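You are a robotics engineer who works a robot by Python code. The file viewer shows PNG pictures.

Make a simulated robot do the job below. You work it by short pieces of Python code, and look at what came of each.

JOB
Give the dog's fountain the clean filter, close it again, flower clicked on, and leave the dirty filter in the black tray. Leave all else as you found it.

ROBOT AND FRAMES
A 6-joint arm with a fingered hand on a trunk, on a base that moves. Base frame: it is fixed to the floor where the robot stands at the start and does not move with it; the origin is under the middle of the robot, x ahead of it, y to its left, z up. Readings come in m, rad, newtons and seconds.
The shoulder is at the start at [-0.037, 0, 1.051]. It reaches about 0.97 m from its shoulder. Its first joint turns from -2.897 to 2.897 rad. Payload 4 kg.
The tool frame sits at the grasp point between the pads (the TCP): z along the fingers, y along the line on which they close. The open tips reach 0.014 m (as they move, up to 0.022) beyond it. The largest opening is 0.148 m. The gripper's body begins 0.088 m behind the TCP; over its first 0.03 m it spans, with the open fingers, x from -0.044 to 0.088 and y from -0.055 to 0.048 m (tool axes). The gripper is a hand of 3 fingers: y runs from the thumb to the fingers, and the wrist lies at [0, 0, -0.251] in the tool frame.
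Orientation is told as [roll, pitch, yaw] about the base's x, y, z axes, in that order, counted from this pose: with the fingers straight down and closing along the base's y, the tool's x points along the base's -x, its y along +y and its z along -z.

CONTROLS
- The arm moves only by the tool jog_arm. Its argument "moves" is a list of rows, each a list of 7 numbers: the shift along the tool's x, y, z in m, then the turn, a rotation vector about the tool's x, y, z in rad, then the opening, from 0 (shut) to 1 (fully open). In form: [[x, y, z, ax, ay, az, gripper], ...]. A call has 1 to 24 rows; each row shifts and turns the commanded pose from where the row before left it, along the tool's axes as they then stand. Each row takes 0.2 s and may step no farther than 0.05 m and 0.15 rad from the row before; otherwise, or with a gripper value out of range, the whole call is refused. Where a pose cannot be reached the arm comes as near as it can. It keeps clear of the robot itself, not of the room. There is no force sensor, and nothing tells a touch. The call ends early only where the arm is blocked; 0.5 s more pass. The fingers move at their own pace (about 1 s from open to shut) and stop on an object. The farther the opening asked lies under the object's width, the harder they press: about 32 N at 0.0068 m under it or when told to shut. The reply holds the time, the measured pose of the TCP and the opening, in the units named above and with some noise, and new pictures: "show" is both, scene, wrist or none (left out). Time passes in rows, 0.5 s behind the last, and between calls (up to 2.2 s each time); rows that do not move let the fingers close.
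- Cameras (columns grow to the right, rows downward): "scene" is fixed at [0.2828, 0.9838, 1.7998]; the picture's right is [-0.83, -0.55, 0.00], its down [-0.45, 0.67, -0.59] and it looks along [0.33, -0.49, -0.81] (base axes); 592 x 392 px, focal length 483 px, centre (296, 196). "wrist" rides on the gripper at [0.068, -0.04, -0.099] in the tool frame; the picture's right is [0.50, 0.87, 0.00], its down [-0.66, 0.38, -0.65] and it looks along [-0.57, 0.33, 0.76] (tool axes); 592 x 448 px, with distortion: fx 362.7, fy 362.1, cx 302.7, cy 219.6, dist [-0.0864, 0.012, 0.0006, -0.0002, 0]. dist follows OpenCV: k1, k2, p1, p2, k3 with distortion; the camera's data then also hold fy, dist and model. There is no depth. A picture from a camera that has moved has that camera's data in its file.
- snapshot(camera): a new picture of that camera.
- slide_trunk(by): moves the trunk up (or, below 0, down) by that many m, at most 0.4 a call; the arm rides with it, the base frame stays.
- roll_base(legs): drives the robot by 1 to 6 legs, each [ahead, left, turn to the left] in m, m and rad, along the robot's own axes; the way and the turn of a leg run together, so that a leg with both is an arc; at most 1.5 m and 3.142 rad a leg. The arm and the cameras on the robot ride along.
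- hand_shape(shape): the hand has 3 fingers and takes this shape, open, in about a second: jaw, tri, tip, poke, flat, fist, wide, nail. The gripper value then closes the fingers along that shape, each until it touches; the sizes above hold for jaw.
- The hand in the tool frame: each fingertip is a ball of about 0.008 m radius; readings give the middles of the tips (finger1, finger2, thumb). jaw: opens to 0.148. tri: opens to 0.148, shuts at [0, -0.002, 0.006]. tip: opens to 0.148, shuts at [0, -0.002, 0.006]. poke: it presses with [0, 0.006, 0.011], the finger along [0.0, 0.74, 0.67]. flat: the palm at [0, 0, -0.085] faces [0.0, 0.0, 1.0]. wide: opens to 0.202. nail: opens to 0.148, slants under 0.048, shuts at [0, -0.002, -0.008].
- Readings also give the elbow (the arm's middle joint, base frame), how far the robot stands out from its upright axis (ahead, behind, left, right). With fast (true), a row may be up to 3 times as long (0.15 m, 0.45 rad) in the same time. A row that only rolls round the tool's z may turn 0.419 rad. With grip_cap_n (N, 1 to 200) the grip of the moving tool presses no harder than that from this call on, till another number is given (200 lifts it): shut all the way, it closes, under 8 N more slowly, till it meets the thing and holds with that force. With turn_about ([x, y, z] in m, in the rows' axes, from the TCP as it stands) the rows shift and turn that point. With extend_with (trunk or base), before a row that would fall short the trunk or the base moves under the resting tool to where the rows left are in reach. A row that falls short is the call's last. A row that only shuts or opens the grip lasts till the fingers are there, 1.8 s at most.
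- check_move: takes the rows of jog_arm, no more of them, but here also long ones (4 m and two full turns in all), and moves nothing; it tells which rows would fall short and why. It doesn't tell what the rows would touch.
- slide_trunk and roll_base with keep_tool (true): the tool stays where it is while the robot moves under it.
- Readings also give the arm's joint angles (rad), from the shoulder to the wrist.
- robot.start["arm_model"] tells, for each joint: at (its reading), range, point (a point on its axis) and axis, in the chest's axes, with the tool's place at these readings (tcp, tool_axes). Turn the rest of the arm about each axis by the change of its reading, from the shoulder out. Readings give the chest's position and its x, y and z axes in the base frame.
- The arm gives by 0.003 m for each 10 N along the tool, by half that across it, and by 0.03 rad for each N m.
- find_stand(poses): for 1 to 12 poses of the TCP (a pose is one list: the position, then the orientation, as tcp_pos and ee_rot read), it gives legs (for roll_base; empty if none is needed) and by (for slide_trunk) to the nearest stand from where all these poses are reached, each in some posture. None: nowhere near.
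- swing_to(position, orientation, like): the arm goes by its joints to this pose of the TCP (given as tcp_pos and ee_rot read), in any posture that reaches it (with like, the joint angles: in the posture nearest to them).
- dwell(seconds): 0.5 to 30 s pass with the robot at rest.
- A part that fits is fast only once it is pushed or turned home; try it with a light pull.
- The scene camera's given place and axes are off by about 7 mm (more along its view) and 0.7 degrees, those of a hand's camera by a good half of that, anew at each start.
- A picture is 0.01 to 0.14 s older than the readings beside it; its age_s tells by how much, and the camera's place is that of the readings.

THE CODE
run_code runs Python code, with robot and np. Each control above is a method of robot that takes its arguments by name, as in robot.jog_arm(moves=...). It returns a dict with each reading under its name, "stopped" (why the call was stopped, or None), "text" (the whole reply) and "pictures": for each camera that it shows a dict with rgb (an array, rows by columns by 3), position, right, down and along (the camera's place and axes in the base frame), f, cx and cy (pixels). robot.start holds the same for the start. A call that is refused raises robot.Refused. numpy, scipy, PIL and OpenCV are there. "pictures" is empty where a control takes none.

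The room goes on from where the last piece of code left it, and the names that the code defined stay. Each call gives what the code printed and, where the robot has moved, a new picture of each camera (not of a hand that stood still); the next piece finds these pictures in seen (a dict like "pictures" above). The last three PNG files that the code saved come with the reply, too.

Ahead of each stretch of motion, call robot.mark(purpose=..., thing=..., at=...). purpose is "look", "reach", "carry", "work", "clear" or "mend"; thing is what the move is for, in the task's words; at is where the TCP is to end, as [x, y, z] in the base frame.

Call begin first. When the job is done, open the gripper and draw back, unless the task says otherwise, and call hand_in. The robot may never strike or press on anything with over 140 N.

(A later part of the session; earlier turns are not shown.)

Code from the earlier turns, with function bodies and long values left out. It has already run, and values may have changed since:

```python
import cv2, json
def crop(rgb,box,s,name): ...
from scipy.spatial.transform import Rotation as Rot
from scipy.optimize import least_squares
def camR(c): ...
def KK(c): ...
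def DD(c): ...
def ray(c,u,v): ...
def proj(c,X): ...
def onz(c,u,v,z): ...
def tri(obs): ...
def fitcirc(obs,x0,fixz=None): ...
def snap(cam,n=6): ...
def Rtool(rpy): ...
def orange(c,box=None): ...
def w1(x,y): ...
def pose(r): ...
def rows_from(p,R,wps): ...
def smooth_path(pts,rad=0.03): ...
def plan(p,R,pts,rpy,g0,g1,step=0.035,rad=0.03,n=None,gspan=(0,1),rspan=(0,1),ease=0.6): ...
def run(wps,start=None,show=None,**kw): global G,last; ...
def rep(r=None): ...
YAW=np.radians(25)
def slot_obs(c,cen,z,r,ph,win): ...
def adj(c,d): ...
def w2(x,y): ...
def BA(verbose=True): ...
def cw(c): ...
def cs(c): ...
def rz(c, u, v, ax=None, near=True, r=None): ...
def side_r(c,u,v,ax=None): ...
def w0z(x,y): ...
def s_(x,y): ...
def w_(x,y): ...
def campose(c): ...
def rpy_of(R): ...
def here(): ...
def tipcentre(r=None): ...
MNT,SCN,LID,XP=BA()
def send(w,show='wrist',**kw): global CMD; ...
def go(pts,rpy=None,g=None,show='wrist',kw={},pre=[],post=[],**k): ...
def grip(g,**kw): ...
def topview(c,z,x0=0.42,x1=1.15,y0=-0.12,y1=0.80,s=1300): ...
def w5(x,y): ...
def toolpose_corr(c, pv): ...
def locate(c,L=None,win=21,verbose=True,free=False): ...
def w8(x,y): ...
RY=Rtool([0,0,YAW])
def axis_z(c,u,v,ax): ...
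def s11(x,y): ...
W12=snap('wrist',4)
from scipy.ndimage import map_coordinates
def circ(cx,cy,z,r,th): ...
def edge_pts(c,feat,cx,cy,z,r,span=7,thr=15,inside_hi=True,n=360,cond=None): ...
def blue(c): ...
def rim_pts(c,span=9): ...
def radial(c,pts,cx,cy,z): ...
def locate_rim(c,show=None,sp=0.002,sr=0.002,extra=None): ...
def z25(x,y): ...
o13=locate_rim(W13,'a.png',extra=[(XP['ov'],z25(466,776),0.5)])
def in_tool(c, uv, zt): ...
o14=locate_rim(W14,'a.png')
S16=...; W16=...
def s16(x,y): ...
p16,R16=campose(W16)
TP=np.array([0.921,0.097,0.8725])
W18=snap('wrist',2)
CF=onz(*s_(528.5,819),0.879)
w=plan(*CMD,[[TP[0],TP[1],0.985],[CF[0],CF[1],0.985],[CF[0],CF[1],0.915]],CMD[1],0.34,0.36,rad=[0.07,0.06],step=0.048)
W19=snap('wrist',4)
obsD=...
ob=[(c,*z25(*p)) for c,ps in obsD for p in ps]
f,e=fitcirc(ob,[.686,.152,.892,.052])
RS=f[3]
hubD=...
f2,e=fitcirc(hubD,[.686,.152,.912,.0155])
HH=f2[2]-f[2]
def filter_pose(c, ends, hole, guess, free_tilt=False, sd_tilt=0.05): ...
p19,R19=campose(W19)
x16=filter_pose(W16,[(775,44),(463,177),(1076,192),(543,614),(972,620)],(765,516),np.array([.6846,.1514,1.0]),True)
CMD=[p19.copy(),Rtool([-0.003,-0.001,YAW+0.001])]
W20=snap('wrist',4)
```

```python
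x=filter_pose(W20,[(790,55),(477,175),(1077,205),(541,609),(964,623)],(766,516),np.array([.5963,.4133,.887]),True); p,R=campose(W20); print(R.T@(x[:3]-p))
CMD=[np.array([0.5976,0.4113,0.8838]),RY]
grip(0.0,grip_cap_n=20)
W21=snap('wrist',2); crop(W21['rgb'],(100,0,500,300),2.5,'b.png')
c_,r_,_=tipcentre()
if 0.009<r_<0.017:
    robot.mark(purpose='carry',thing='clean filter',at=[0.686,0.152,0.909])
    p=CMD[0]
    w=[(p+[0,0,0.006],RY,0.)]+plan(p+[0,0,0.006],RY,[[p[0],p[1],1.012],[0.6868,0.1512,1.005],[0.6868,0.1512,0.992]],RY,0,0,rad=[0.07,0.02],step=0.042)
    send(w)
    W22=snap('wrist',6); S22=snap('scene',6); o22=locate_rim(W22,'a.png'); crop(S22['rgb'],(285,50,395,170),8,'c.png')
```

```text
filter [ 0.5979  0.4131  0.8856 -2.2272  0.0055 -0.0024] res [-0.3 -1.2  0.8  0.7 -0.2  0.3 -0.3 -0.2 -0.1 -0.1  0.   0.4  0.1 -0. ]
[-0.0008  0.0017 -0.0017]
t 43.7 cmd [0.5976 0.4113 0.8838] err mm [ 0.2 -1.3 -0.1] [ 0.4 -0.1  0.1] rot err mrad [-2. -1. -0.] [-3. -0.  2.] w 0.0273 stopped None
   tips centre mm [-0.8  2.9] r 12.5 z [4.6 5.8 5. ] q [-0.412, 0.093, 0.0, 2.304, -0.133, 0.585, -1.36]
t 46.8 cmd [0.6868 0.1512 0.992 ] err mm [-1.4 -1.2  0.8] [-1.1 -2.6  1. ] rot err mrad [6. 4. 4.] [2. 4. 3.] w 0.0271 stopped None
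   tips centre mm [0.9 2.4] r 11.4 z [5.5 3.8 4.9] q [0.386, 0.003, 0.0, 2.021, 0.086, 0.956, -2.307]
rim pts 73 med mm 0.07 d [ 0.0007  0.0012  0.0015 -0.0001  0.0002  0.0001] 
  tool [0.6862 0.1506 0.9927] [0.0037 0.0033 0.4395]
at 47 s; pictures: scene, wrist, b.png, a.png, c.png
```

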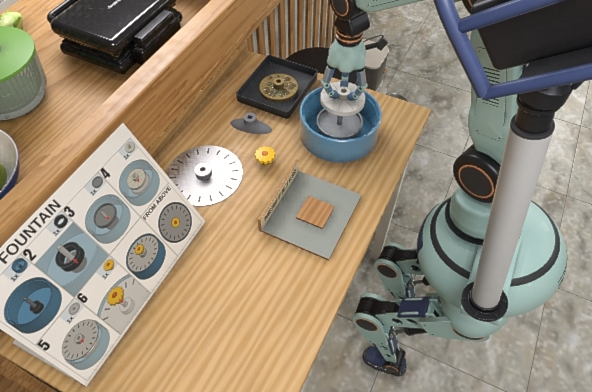

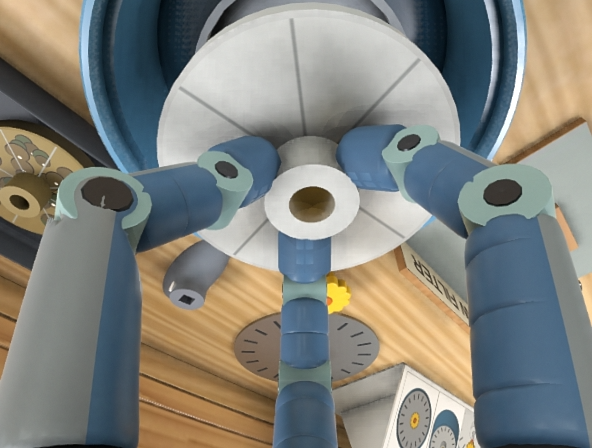

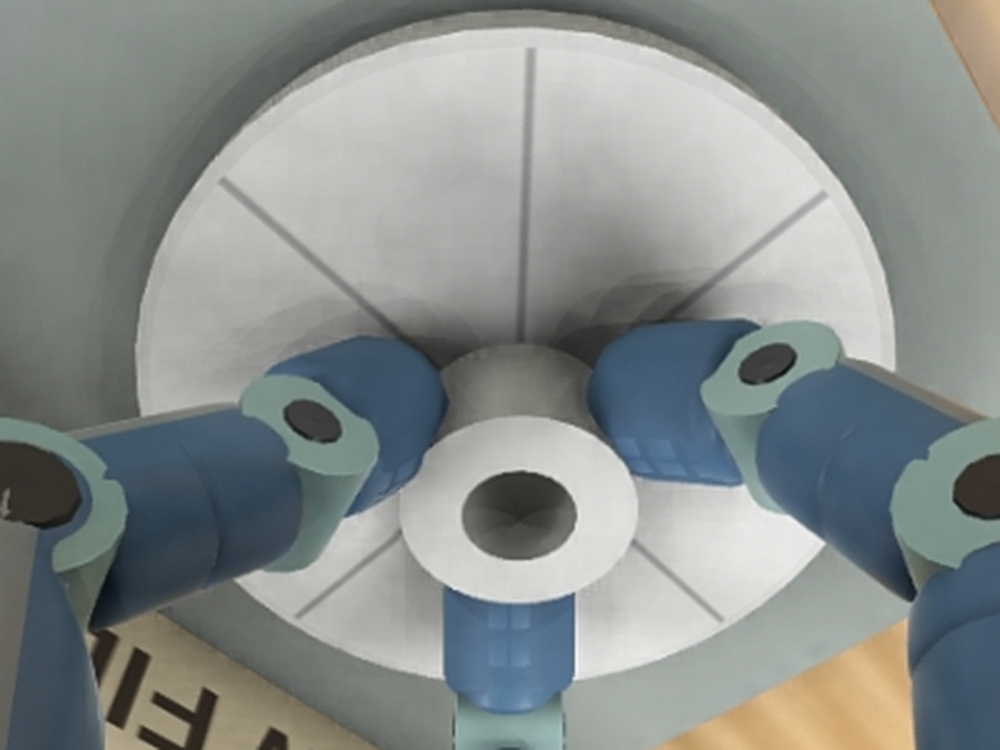

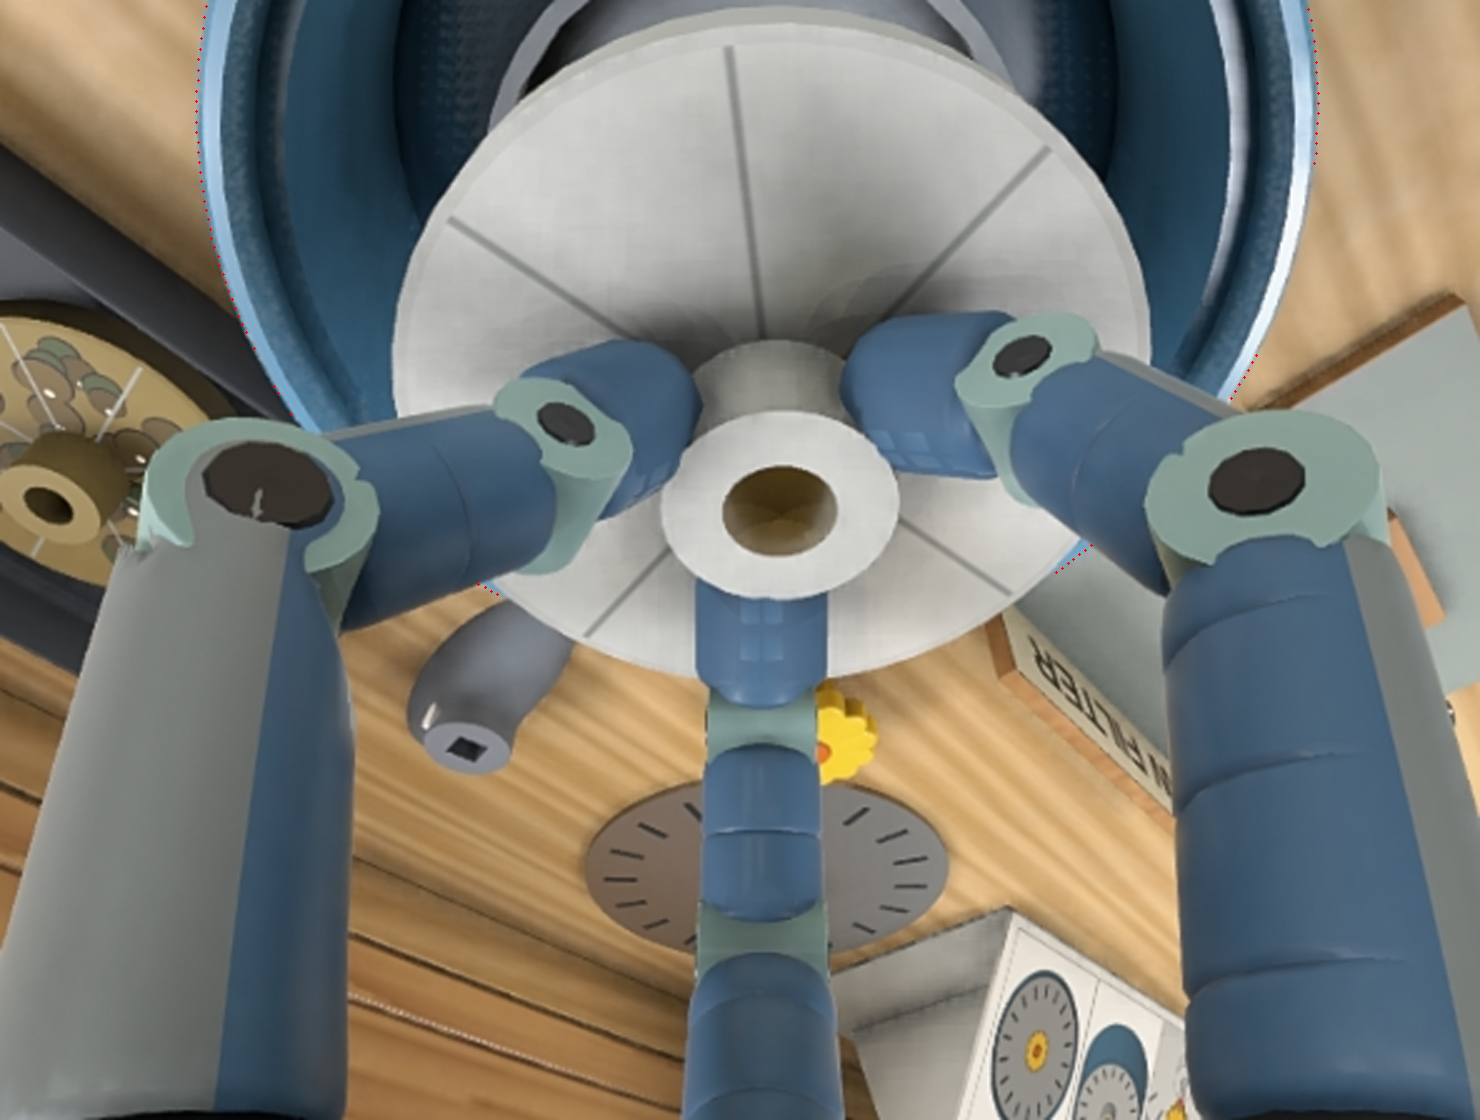

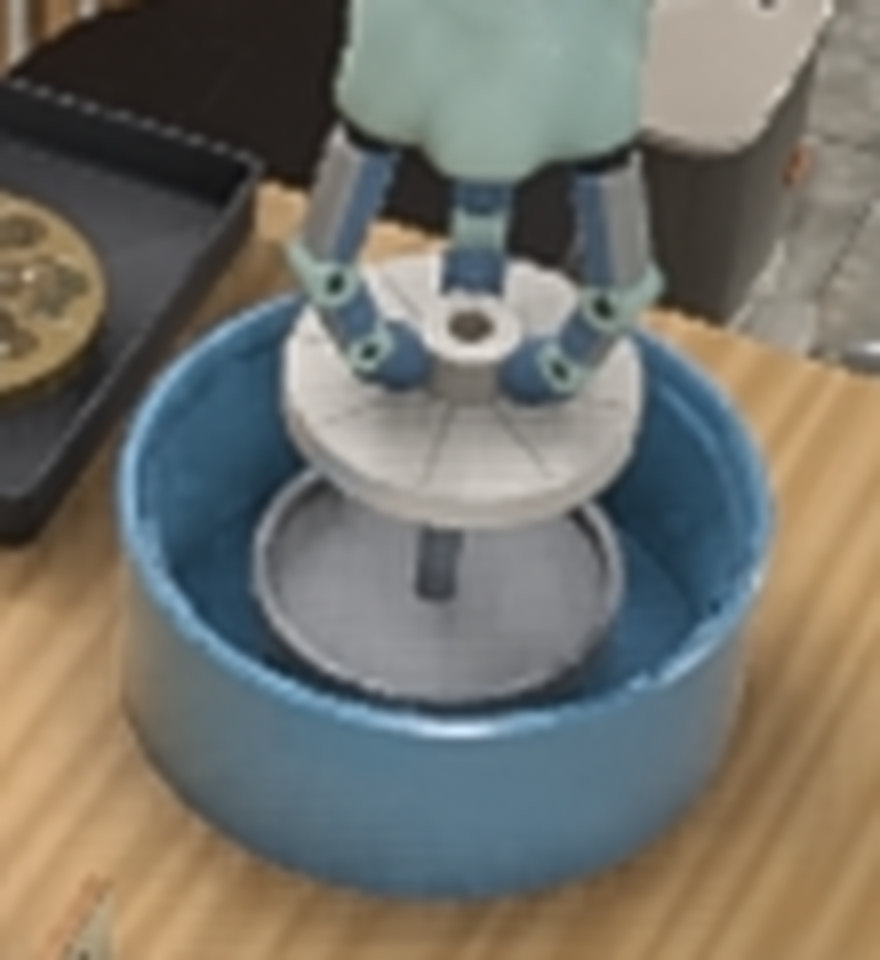

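```python
def dark_centre(c,uv,rad,thr=None):
    g=cv2.cvtColor(c['rgb'],cv2.COLOR_RGB2GRAY).astype(float)
    th=np.linspace(0,2*np.pi,60,endpoint=False); pts=[]
    s=np.arange(rad*0.55,rad*1.35,0.25)
    for t in th:
        L=np.array(uv)+s[:,None]*np.array([np.cos(t),0.8*np.sin(t)])
        v=map_coordinates(g,[L[:,1],L[:,0]],order=1); d=np.abs(v[4:]-v[:-4]); k=np.argmax(d)
        lo=max(k-4,0);hi=min(k+5,len(d)); w_=d[lo:hi]**2; pts.append((L[2:-2][lo:hi]*w_[:,None]).sum(0)/w_.sum())
    e=cv2.fitEllipse(np.array(pts,np.float32)); return np.array(e[0]),e[1]
TUBE=np.array([0.6860,0.1520])
def filt_report(c,o,ends,hole):
    hc,ax_=dark_centre(c,z25(*hole),23); hole=(hc+.5)*2.5-.5; print('hole',hole,ax_)
    x=filter_pose(o[2],ends,hole,o[0]+[0,0,.003],True)
    n=Rot.from_rotvec([x[4],x[5],0]).apply([0,0,1]); bot=x[:3]-n*0.0315
    print('top-tube mm',((x[:2]-TUBE)*1000).round(2),'bottom-tube mm',((bot[:2]-TUBE)*1000).round(2),'bottom z',bot[2],'in tool',o[1].T@(x[:3]-o[0]))
    return x,bot
ex=[(XP['ov'],z25(466,748),0.5)]
o22=locate_rim(W22,extra=ex)
x22,b22=filt_report(W22,o22,[(729,47),(449,218),(1050,149),(586,637),(1012,594)],(780,510))
o16=locate_rim(W16,extra=[(XP['ov'],z25(469,737),0.5)])
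filt_report(W16,o16,[(775,44),(463,177),(1076,192),(543,614),(972,620)],(765,516))
print(dark_centre(S22,s16(468,326),3.2),dark_centre(S16,s16(470,311),3.2))
print(proj(cs(S22),x22[:3]),proj(cs(S22),np.r_[TUBE,x22[2]]))
```

```text
rim pts 74 med mm 0.07 d [ 0.0008  0.001   0.0014 -0.0012 -0.0002 -0.0003] 
  tool [0.686  0.1506 0.9927] [0.0037 0.002  0.4395]
hole [779.4884 511.0004] (36.155574798583984, 46.08067321777344)
filter [ 0.6837  0.1524  0.9951 -2.0679  0.0125 -0.0249] res [-0.3 -0.9  0.8  0.9 -0.5 -0.4 -0.6 -1.  -0.3  0.7  0.5  0.5  0.3 -0.5]
top-tube mm [-2.33  0.36] bottom-tube mm [-1.55  0.75] bottom z 0.9636399072160144 in tool [ 0.0014  0.0026 -0.0024]
rim pts 68 med mm 0.06 d [-0.0001 -0.0003  0.0007 -0.0009 -0.0006  0.0007] 
  tool [0.6845 0.1514 0.9972] [-0.0026 -0.0037  0.4375]
hole [763.9041 516.8933] (35.706024169921875, 46.31520462036133)
filter [ 0.684   0.152   1.0007 -2.2013  0.0055 -0.0025] res [ 0.2 -0.5  0.3  0.6 -0.2 -0.2 -0.2 -0.4 -0.1  0.2 -0.   0.2  0.1 -0.1]
top-tube mm [-2.04  0.  ] bottom-tube mm [-1.96  0.17] bottom z 0.9691945331264009 in tool [ 0.0002  0.0008 -0.0035]
(array([343.2222,  90.3642]), (4.294015407562256, 5.768037796020508)) (array([343.3586,  88.442 ]), (4.280209064483643, 5.86934232711792))
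[[342.9934  90.4932]] [[342.2491  90.0574]]
at 47 s; pictures: none, as the robot has not moved
```

```python
ht=o22[1].T@(x22[:3]-o22[0])
Rn=Rot.from_rotvec([-0.009,0.021,0]).as_matrix()@o22[1]
CMD=[o22[0].copy(),o22[1].copy()]
T=np.r_[TUBE,0.9890]-Rn@ht; print(T,rpy_of(Rn))
go([T],Rn,n=2)
W23=snap('wrist',6); S23=snap('scene',6); o23=locate_rim(W23,'a.png')
```

```text
[0.6883 0.1502 0.9866] [0.0045 0.0248 0.4395]
t 47.4 cmd [0.6883 0.1502 0.9866] err mm [ 0.2 -0.9 -1.9] [ 0.8 -1.4 -0.7] rot err mrad [-4. -2. -0.] [-3. -3.  1.] w 0.0271 stopped None
   tips centre mm [0.9 2.4] r 11.4 z [5.5 3.8 4.9] q [0.37, 0.03, 0.0, 2.009, 0.061, 0.955, -2.281]
rim pts 114 med mm 0.11 d [ 0.0014  0.0006  0.0012  0.0011  0.0001 -0.    ] 
  tool [0.6887 0.1505 0.9852] [0.0002 0.0248 0.4405]
at 47 s; pictures: scene, wrist, a.png
```

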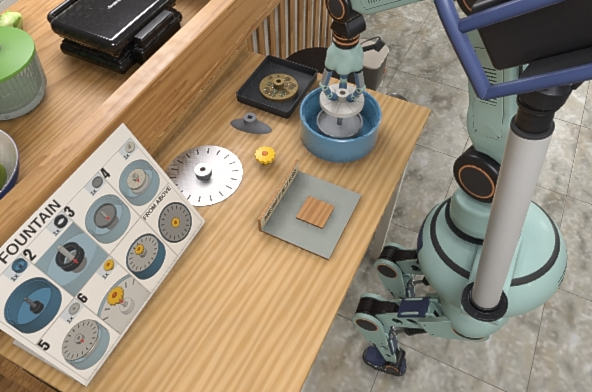

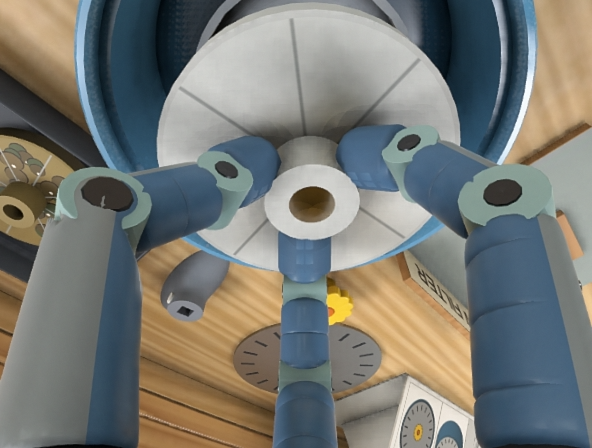

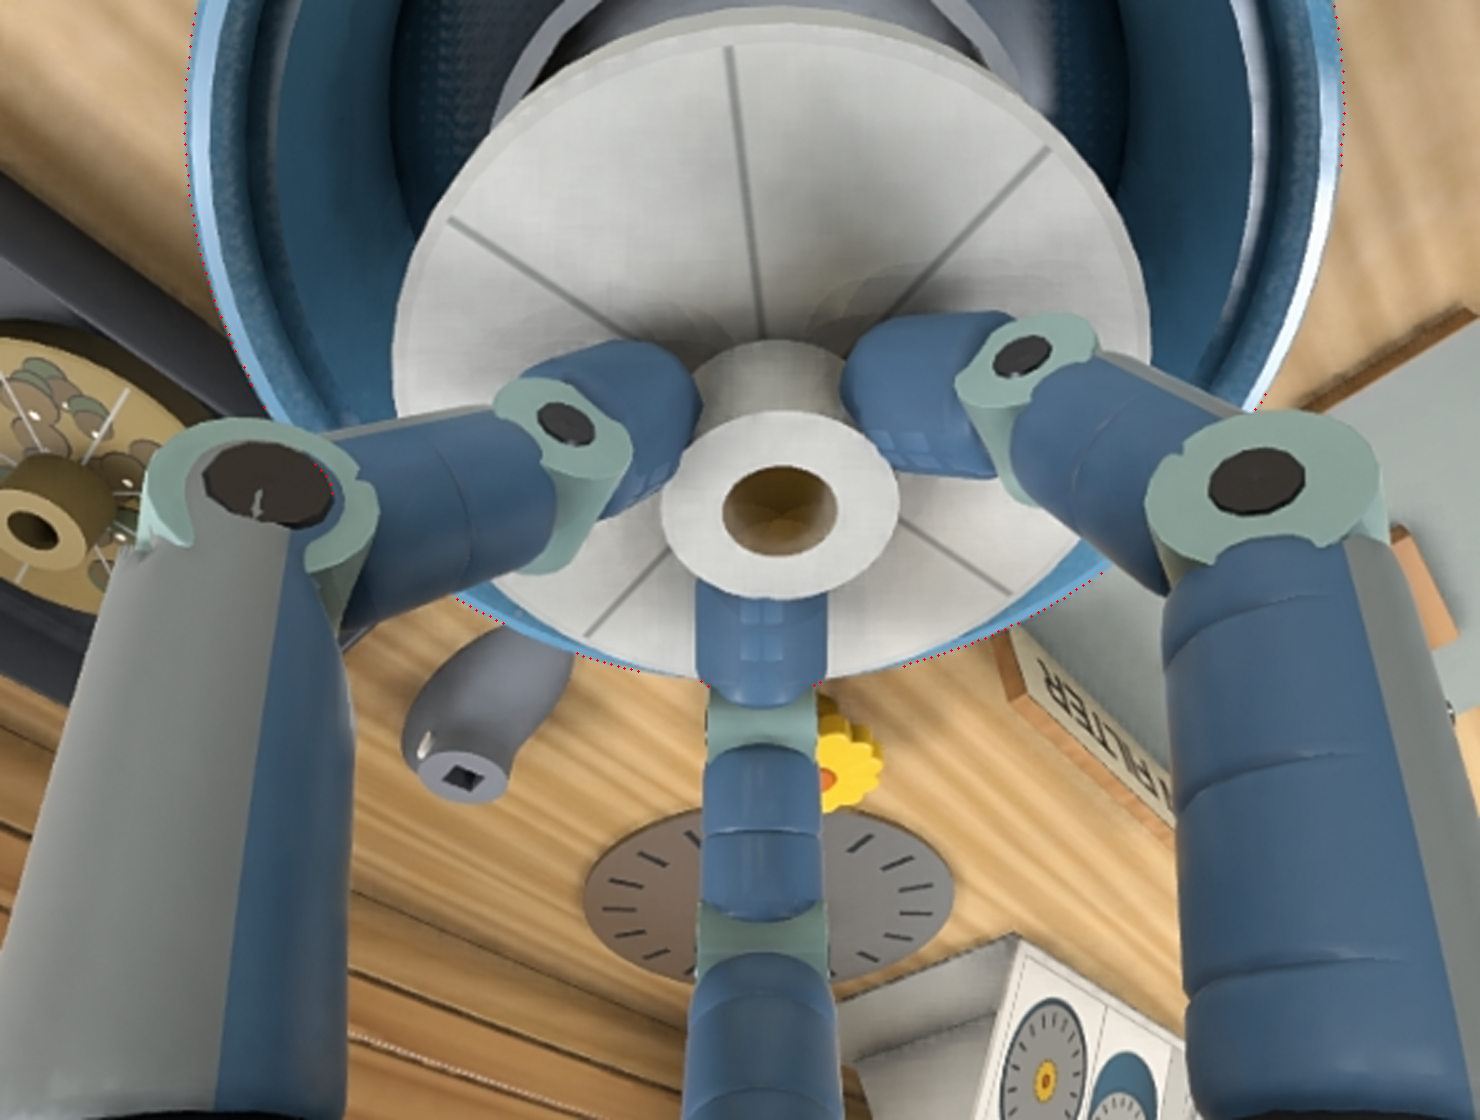

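```python
o23=locate_rim(W23,extra=[(XP['ov'],z25(463,777),0.5)])
x23,b23=filt_report(W23,o23,[(729,47),(449,218),(1050,149),(586,637),(1012,594)],(780,510))
print(dark_centre(S23,(342.3,92),3.2),proj(cs(S23),x23[:3]),proj(cs(S23),np.r_[TUBE,x23[2]]))
```

```text
rim pts 116 med mm 0.12 d [ 0.0015  0.0004  0.0012  0.0001 -0.0008  0.0005] 
  tool [0.6886 0.1504 0.9852] [0.0003 0.0238 0.4395]
hole [779.5569 510.9511] (36.094573974609375, 46.082881927490234)
filter [ 0.6863  0.1522  0.9876 -2.0678  0.0002 -0.0071] res [-0.3 -0.9  0.8  0.9 -0.5 -0.5 -0.6 -0.9 -0.3  0.7  0.5  0.5  0.  -0.1]
top-tube mm [0.26 0.24] bottom-tube mm [0.48 0.25] bottom z 0.9561088648072938 in tool [ 0.0014  0.0026 -0.0024]
(array([342.1411,  92.156 ]), (4.386954307556152, 5.638823509216309)) [[341.8672  92.3938]] [[342.0048  92.3777]]
at 47 s; pictures: none, as the robot has not moved
```

```python
CMD=[o23[0].copy(),o23[1].copy()]
p=CMD[0]+[-0.0003,-0.0002,0]
send([(p+[0,0,-d],CMD[1],0.0) for d in (0.002,0.005,0.009,0.014)])
W24=snap('wrist',4); o24=locate_rim(W24,'a.png'); print(dark_centre(W24,z25(780,510),23))
```

```text
t 48.5 cmd [0.6883 0.1502 0.9712] err mm [-0.4 -1.1  0.8] [ 0.5 -1.4  0.8] rot err mrad [ 0. -1. -1.] [-0.  2. -1.] w 0.0271 stopped None
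   tips centre mm [0.7 2.6] r 11.6 z [5.5 3.7 4.9] q [0.37, 0.049, 0.0, 2.028, 0.065, 0.918, -2.281]
rim pts 131 med mm 0.09 d [ 0.0008  0.0012  0.0006  0.0006 -0.0002 -0.0003] 
  tool [0.6888 0.1503 0.9723] [-0.      0.0257  0.4386]
(array([311.752 , 204.3878]), (36.0487174987793, 46.10612869262695))
at 49 s; pictures: scene, wrist, a.png
```

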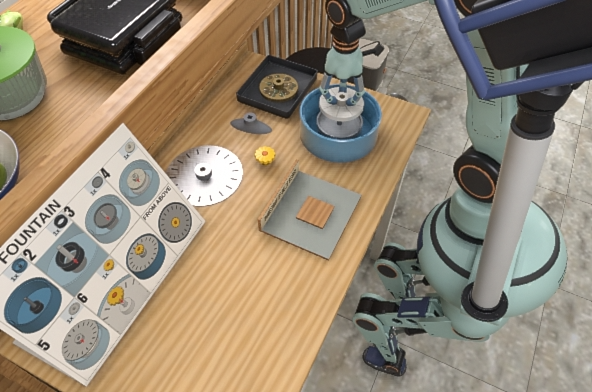

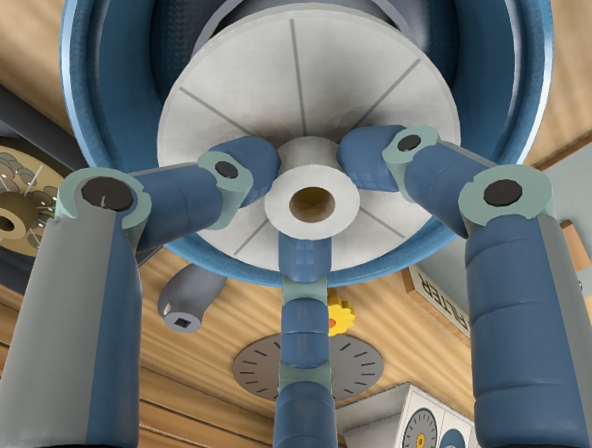

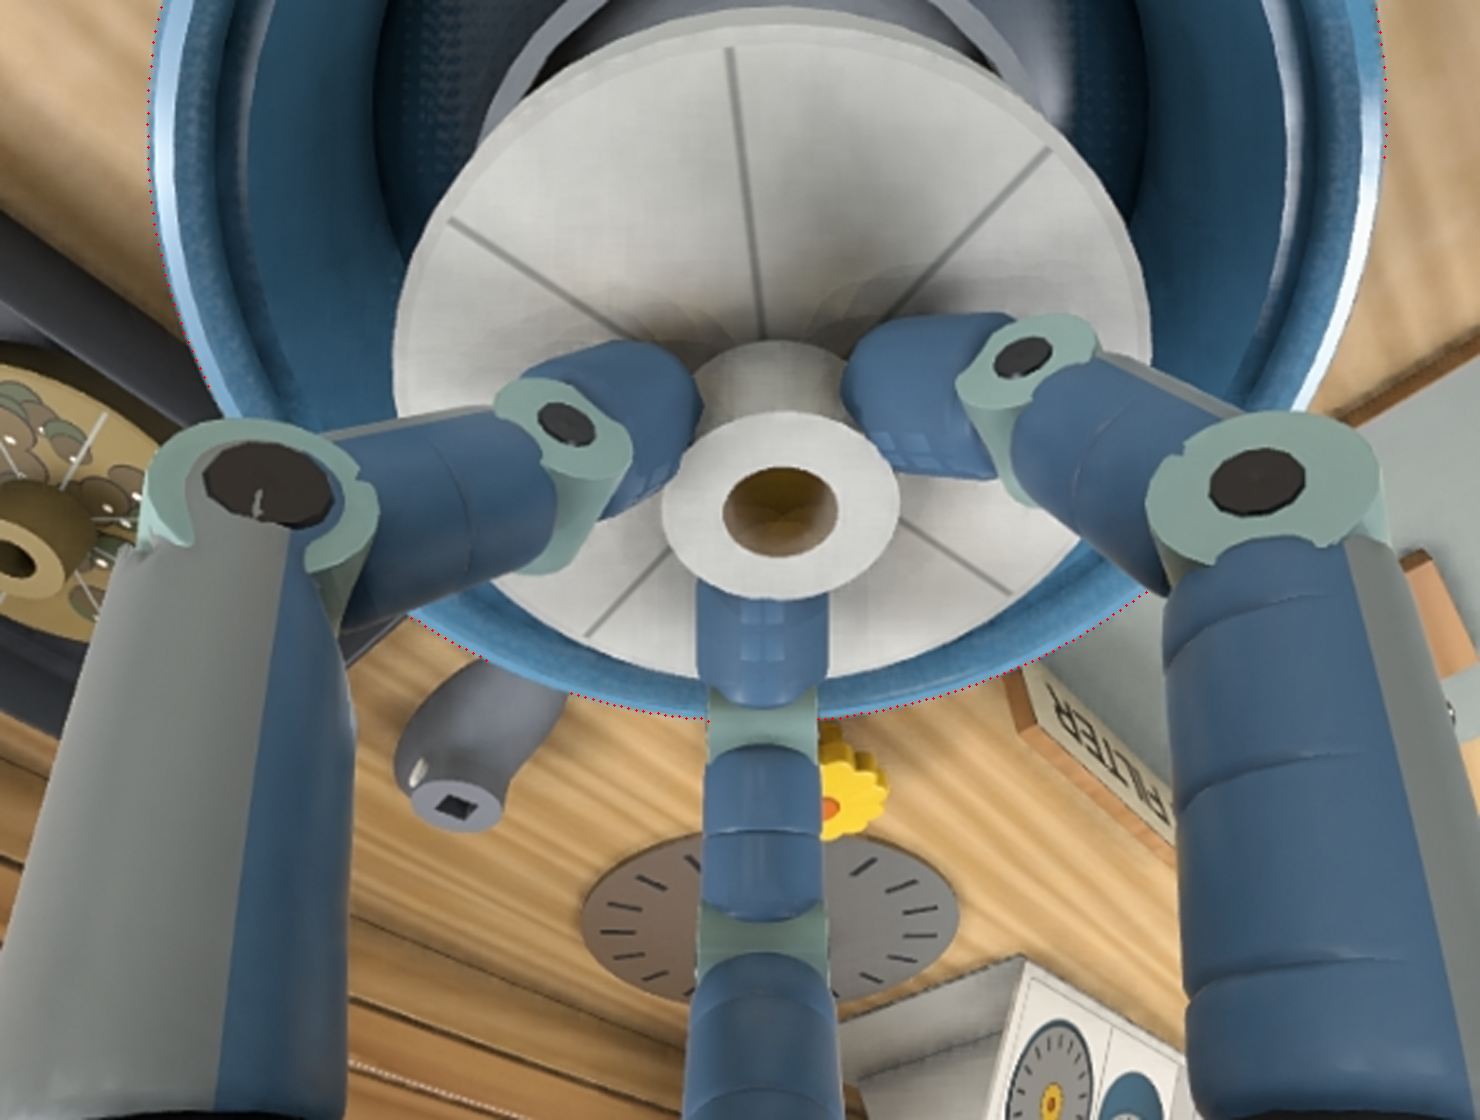

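```python
CMD=[np.array([0.6887,0.1503,0.9721]),CMD[1]]
p=np.array([0.6883,0.1501,0.0])
send([(p+[0,0,z],CMD[1],0.0) for z in (0.965,0.952,0.937,0.924,0.915,0.911,0.9085)])
W25=snap('wrist',4); o25=locate_rim(W25,'a.png'); S25=snap('scene',4); crop(S25['rgb'],(285,50,395,170),8,'c.png')
```

```text
t 50.4 cmd [0.6883 0.1501 0.9085] err mm [ 0.9 -0.5  0.8] [ 0.8 -1.4  1.7] rot err mrad [ 0. -1. -2.] [ 1. -0. -1.] w 0.027 stopped None
   tips centre mm [0.9 3.2] r 12.2 z [5.3 4.  4.9] q [0.36, 0.155, 0.0, 2.096, 0.073, 0.744, -2.286]
rim pts 81 med mm 0.11 d [ 0.0006 -0.0004  0.0005 -0.0002  0.0001  0.0001] 
  tool [0.6887 0.1491 0.9096] [0.001  0.023  0.4383]
at 50 s; pictures: scene, wrist, a.png, c.png
```

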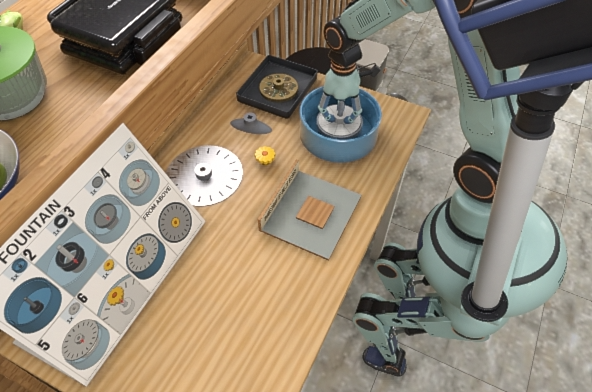

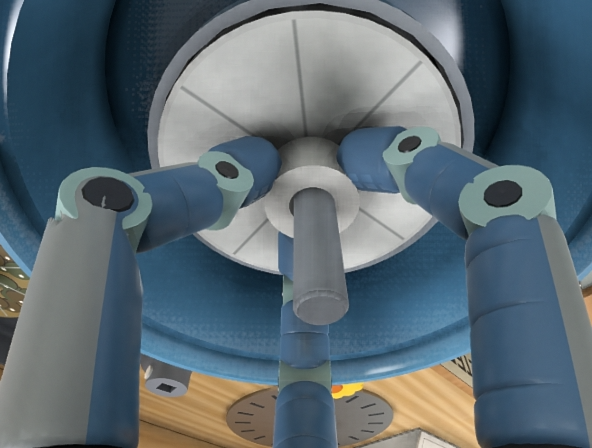

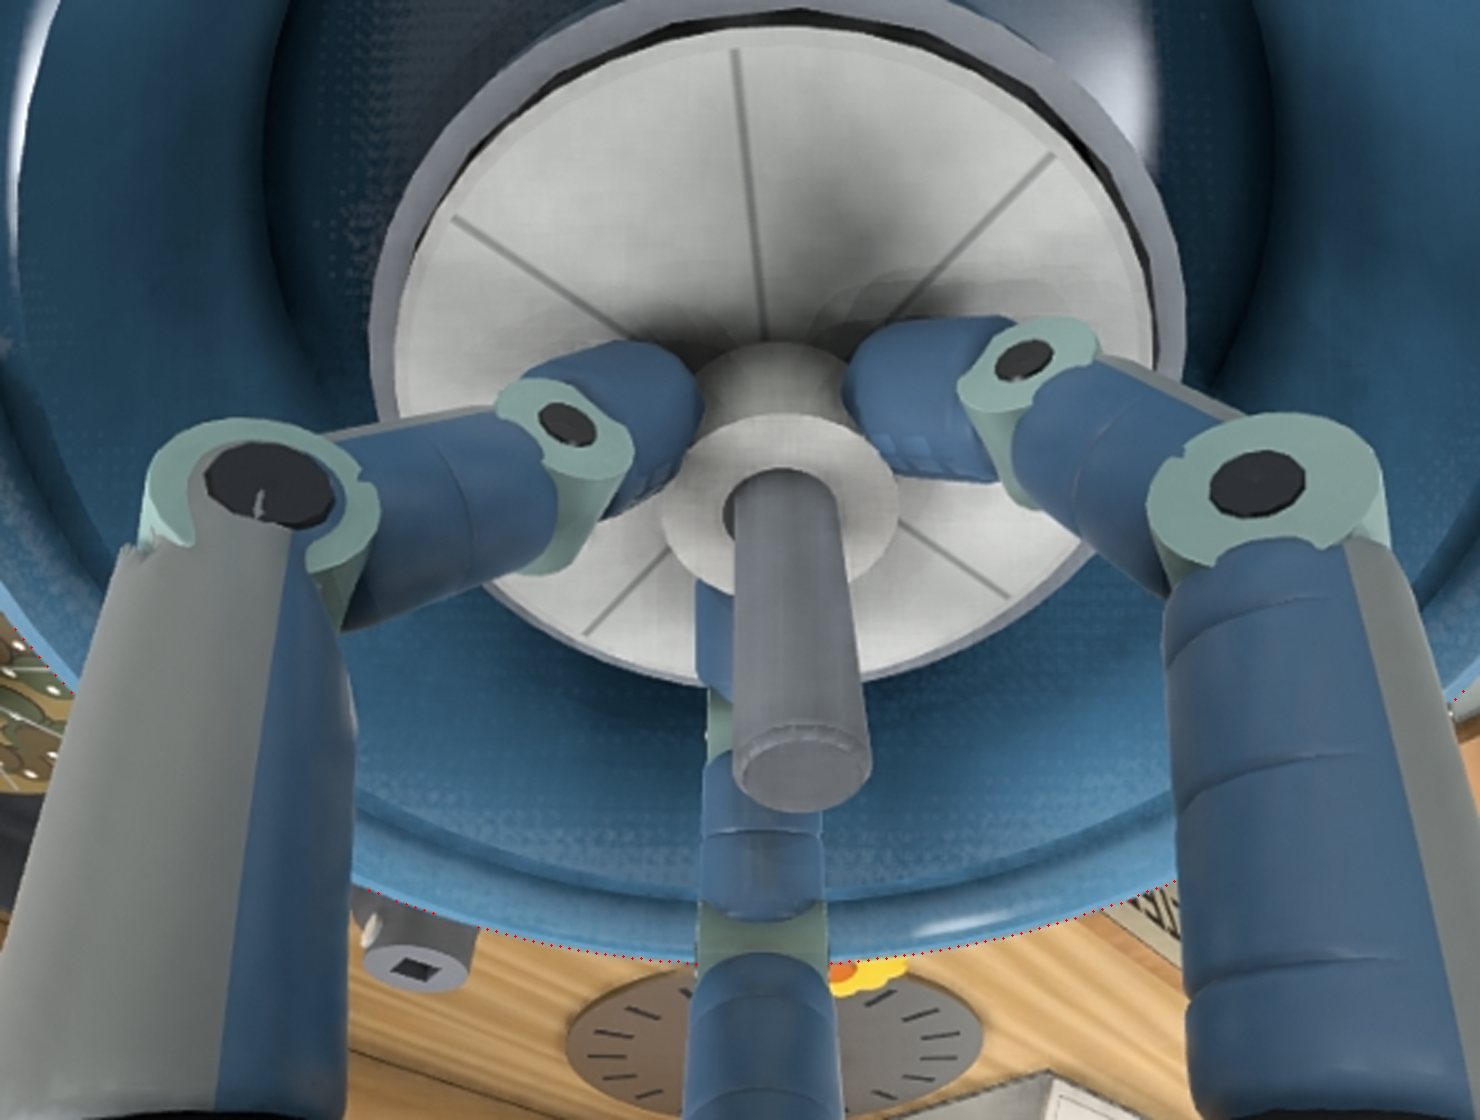

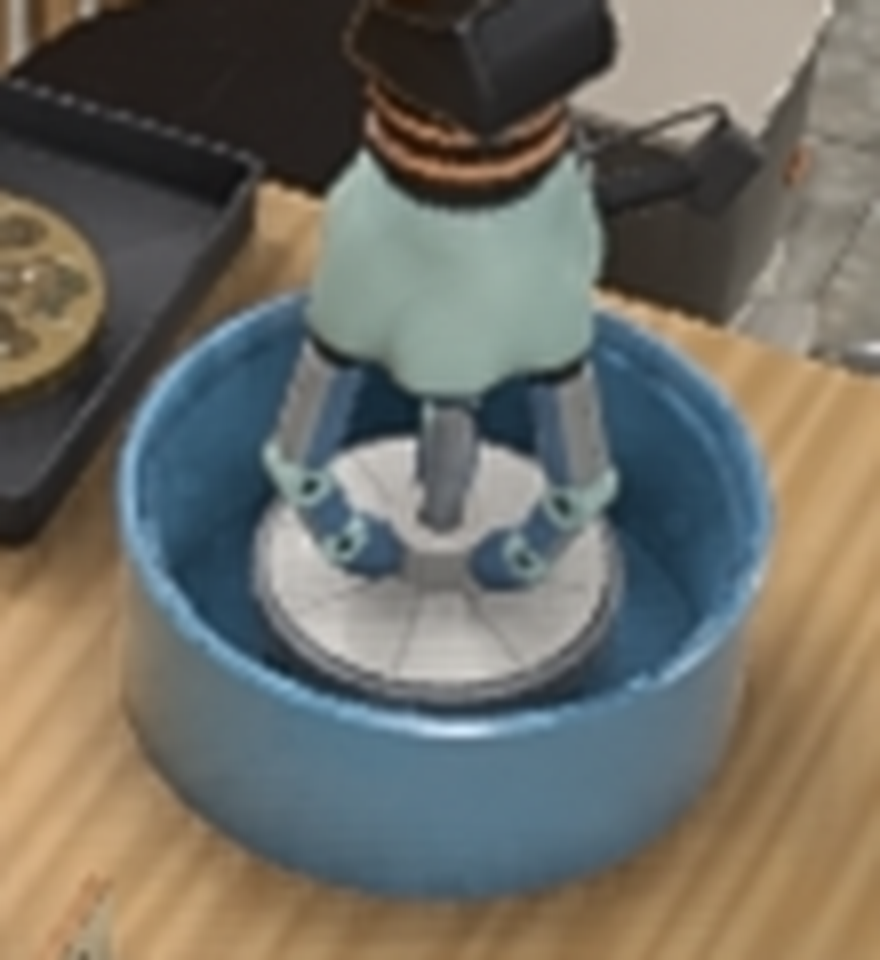

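```python
robot.mark(purpose='clear',thing='clean filter',at=[0.687,0.151,0.98])
CMD=[np.array([0.6888,0.1493,0.9094]),CMD[1]]
p=CMD[0].copy()
w=[(p,CMD[1],0.25),(p,CMD[1],0.32)]+plan(p,CMD[1],[[0.687,0.151,0.979]],RY,0.32,0.40,n=4)
send(w)
W26=snap('wrist',8); S26=snap('scene',6); o26=locate_rim(W26,'a.png')
```

```text
t 53.5 cmd [0.687 0.151 0.979] err mm [ 1.8 -0.4 -2.7] [-0.5  0.3 -2.2] rot err mrad [ 2.  3. -8.] [-0.  4. -9.] w 0.0593 stopped None
   tips centre mm [-0.6  0.2] r 29.6 z [6.  6.5 6.5] q [0.375, 0.03, 0.0, 2.039, 0.082, 0.911, -2.29]
rim pts 140 med mm 0.09 d [-0.0004  0.0011  0.0006  0.0015 -0.0001 -0.    ] 
  tool [0.6875 0.1519 0.9769] [0.0009 0.0052 0.4276]
at 54 s; pictures: scene, wrist, a.png
```

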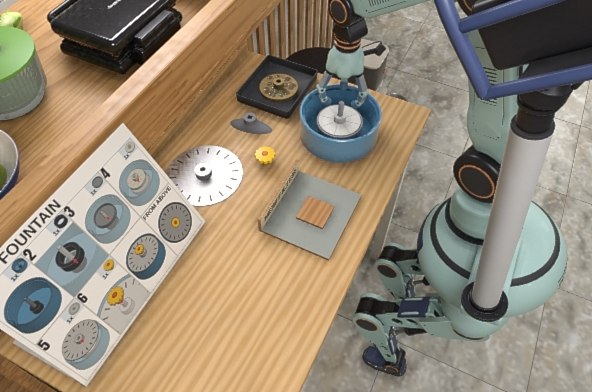

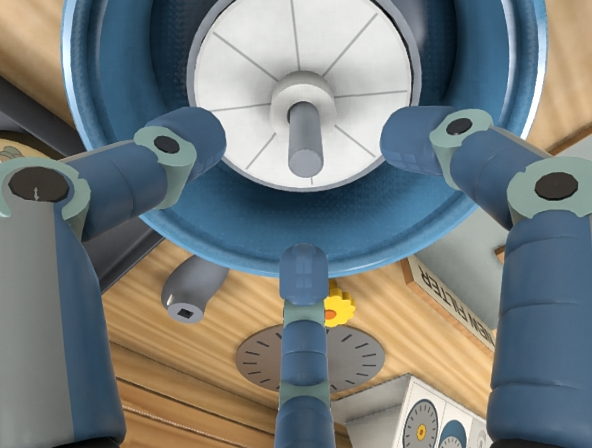

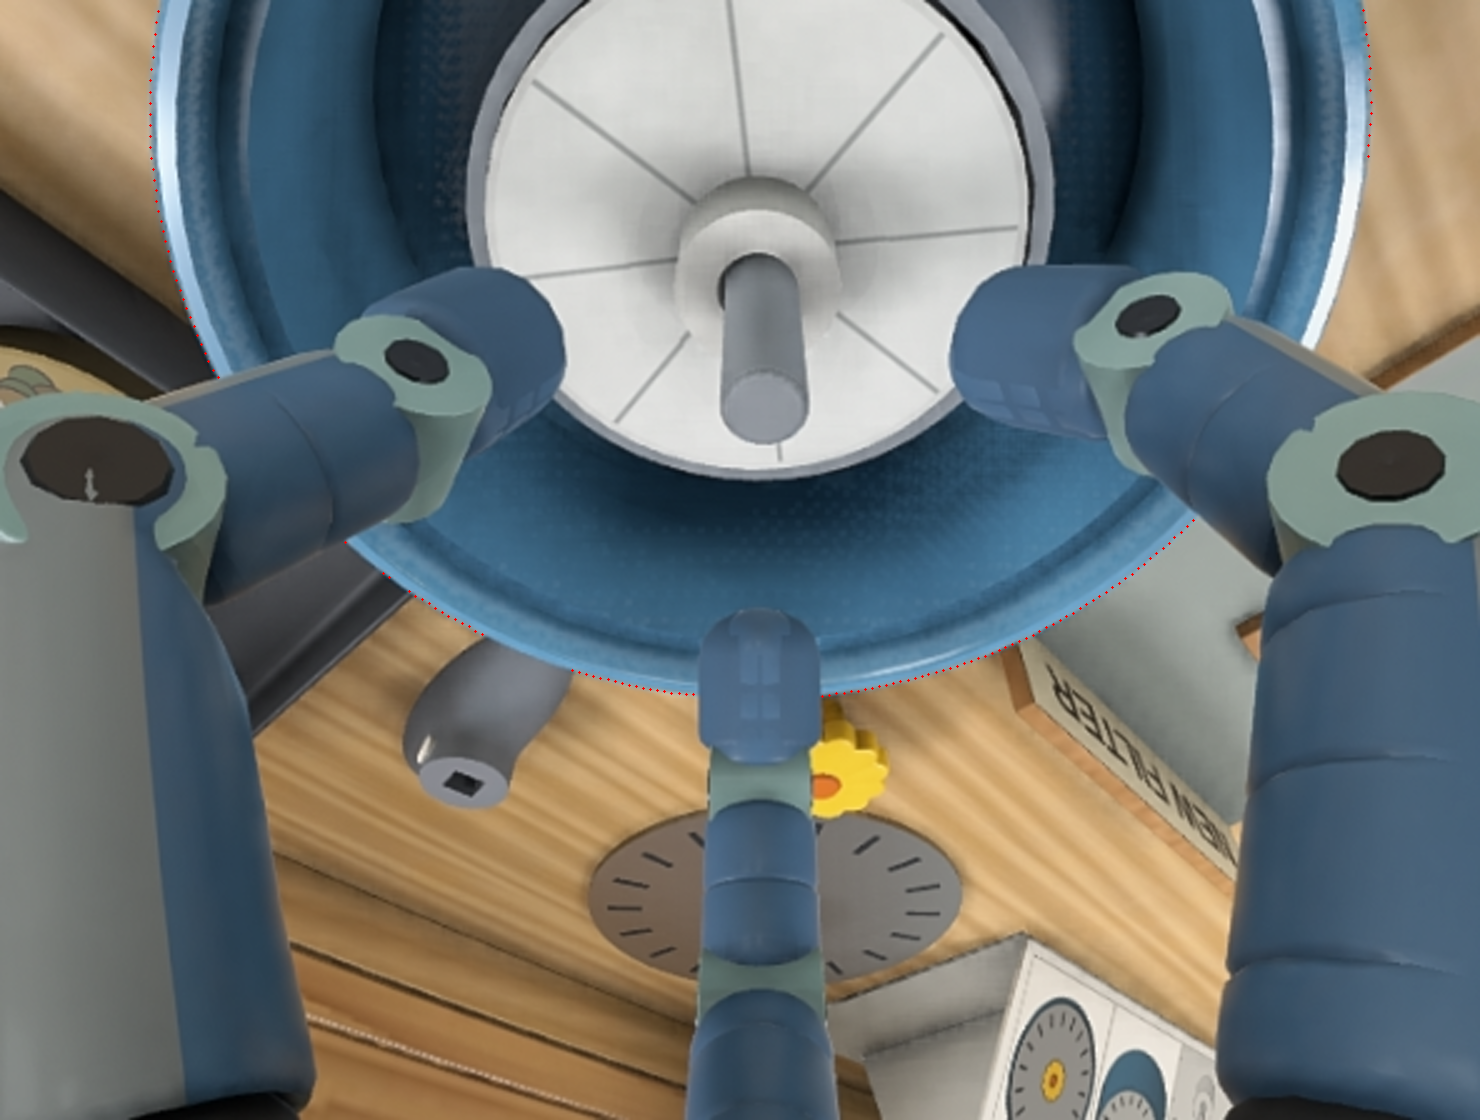

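```python
o26=locate_rim(W26,extra=[(XP['ov'],z25(463,784),0.5)])
c=cw(o26[2])
print('tube top',axis_z(c,*z25(764.5,408),TUBE),onz(c,*z25(764.5,408),0.9543))
print('spokes',fitcirc([(c,*z25(*p)) for p in [(533,81),(943,35),(1018,228),(938,393),(615,423),(780,462)]],[.686,.152,.892,.052],0.8923),RS)
print('hub top',rz(c,*z25(758,209),TUBE,r=.0158),'dirty was',rz(cw(o13[2]),*z25(776,207),TUBE,r=.0158))
robot.mark(purpose='reach',thing='lid',at=[0.901,0.4637,0.8615])
CMD=[o26[0].copy(),Rtool([0.001,0.004,0.428])]
T=np.array([0.9012,0.4637,0.8618])
p=CMD[0]
w=plan(*CMD,[[p[0]+0.01,p[1]+0.015,0.992],[T[0],T[1],0.985],T+[0,0,0.010]],RY,0.40,0.40,rad=[0.012,0.08],step=0.048)
w+=[(T+[0,0,d],RY,0.4) for d in (0.004,0.001)]
send(w)
W27=snap('wrist',4); crop(W27['rgb'],(0,0,592,448),2.4,'a.png')
print(dark_centre(W27,(309,205),23),dark_centre(W12,(309,205),23))
```

```text
rim pts 138 med mm 0.1 d [-0.0004  0.001   0.0006  0.0013  0.0002 -0.0006] 
  tool [0.6875 0.1519 0.9769] [0.0008 0.005  0.4282]
tube top [0.686  0.152  0.9546] [0.6862 0.1521 0.9543]
spokes (array([0.6871, 0.1522, 0.8923, 0.0544]), np.float64(0.00010759616494745994)) 0.05447511006487054
hub top 0.911955517543233 dirty was 0.9114890683758926
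t 56.8 cmd [0.9012 0.4637 0.8628] err mm [-2.7  0.6  0.2] [-2.1  1.5  2.2] rot err mrad [ 1. -3.  2.] [ 1. -3.  2.] w 0.0593 stopped None
   tips centre mm [-0.6  0.2] r 29.6 z [6.  6.5 6.5] q [-0.236, 0.764, 0.0, 1.115, -0.047, 1.086, -1.623]
(array([301.595 , 202.1516]), (35.46623229980469, 45.146629333496094)) (array([308.9175, 204.9779]), (35.76350402832031, 46.487030029296875))
at 57 s; pictures: scene, wrist, a.png
```

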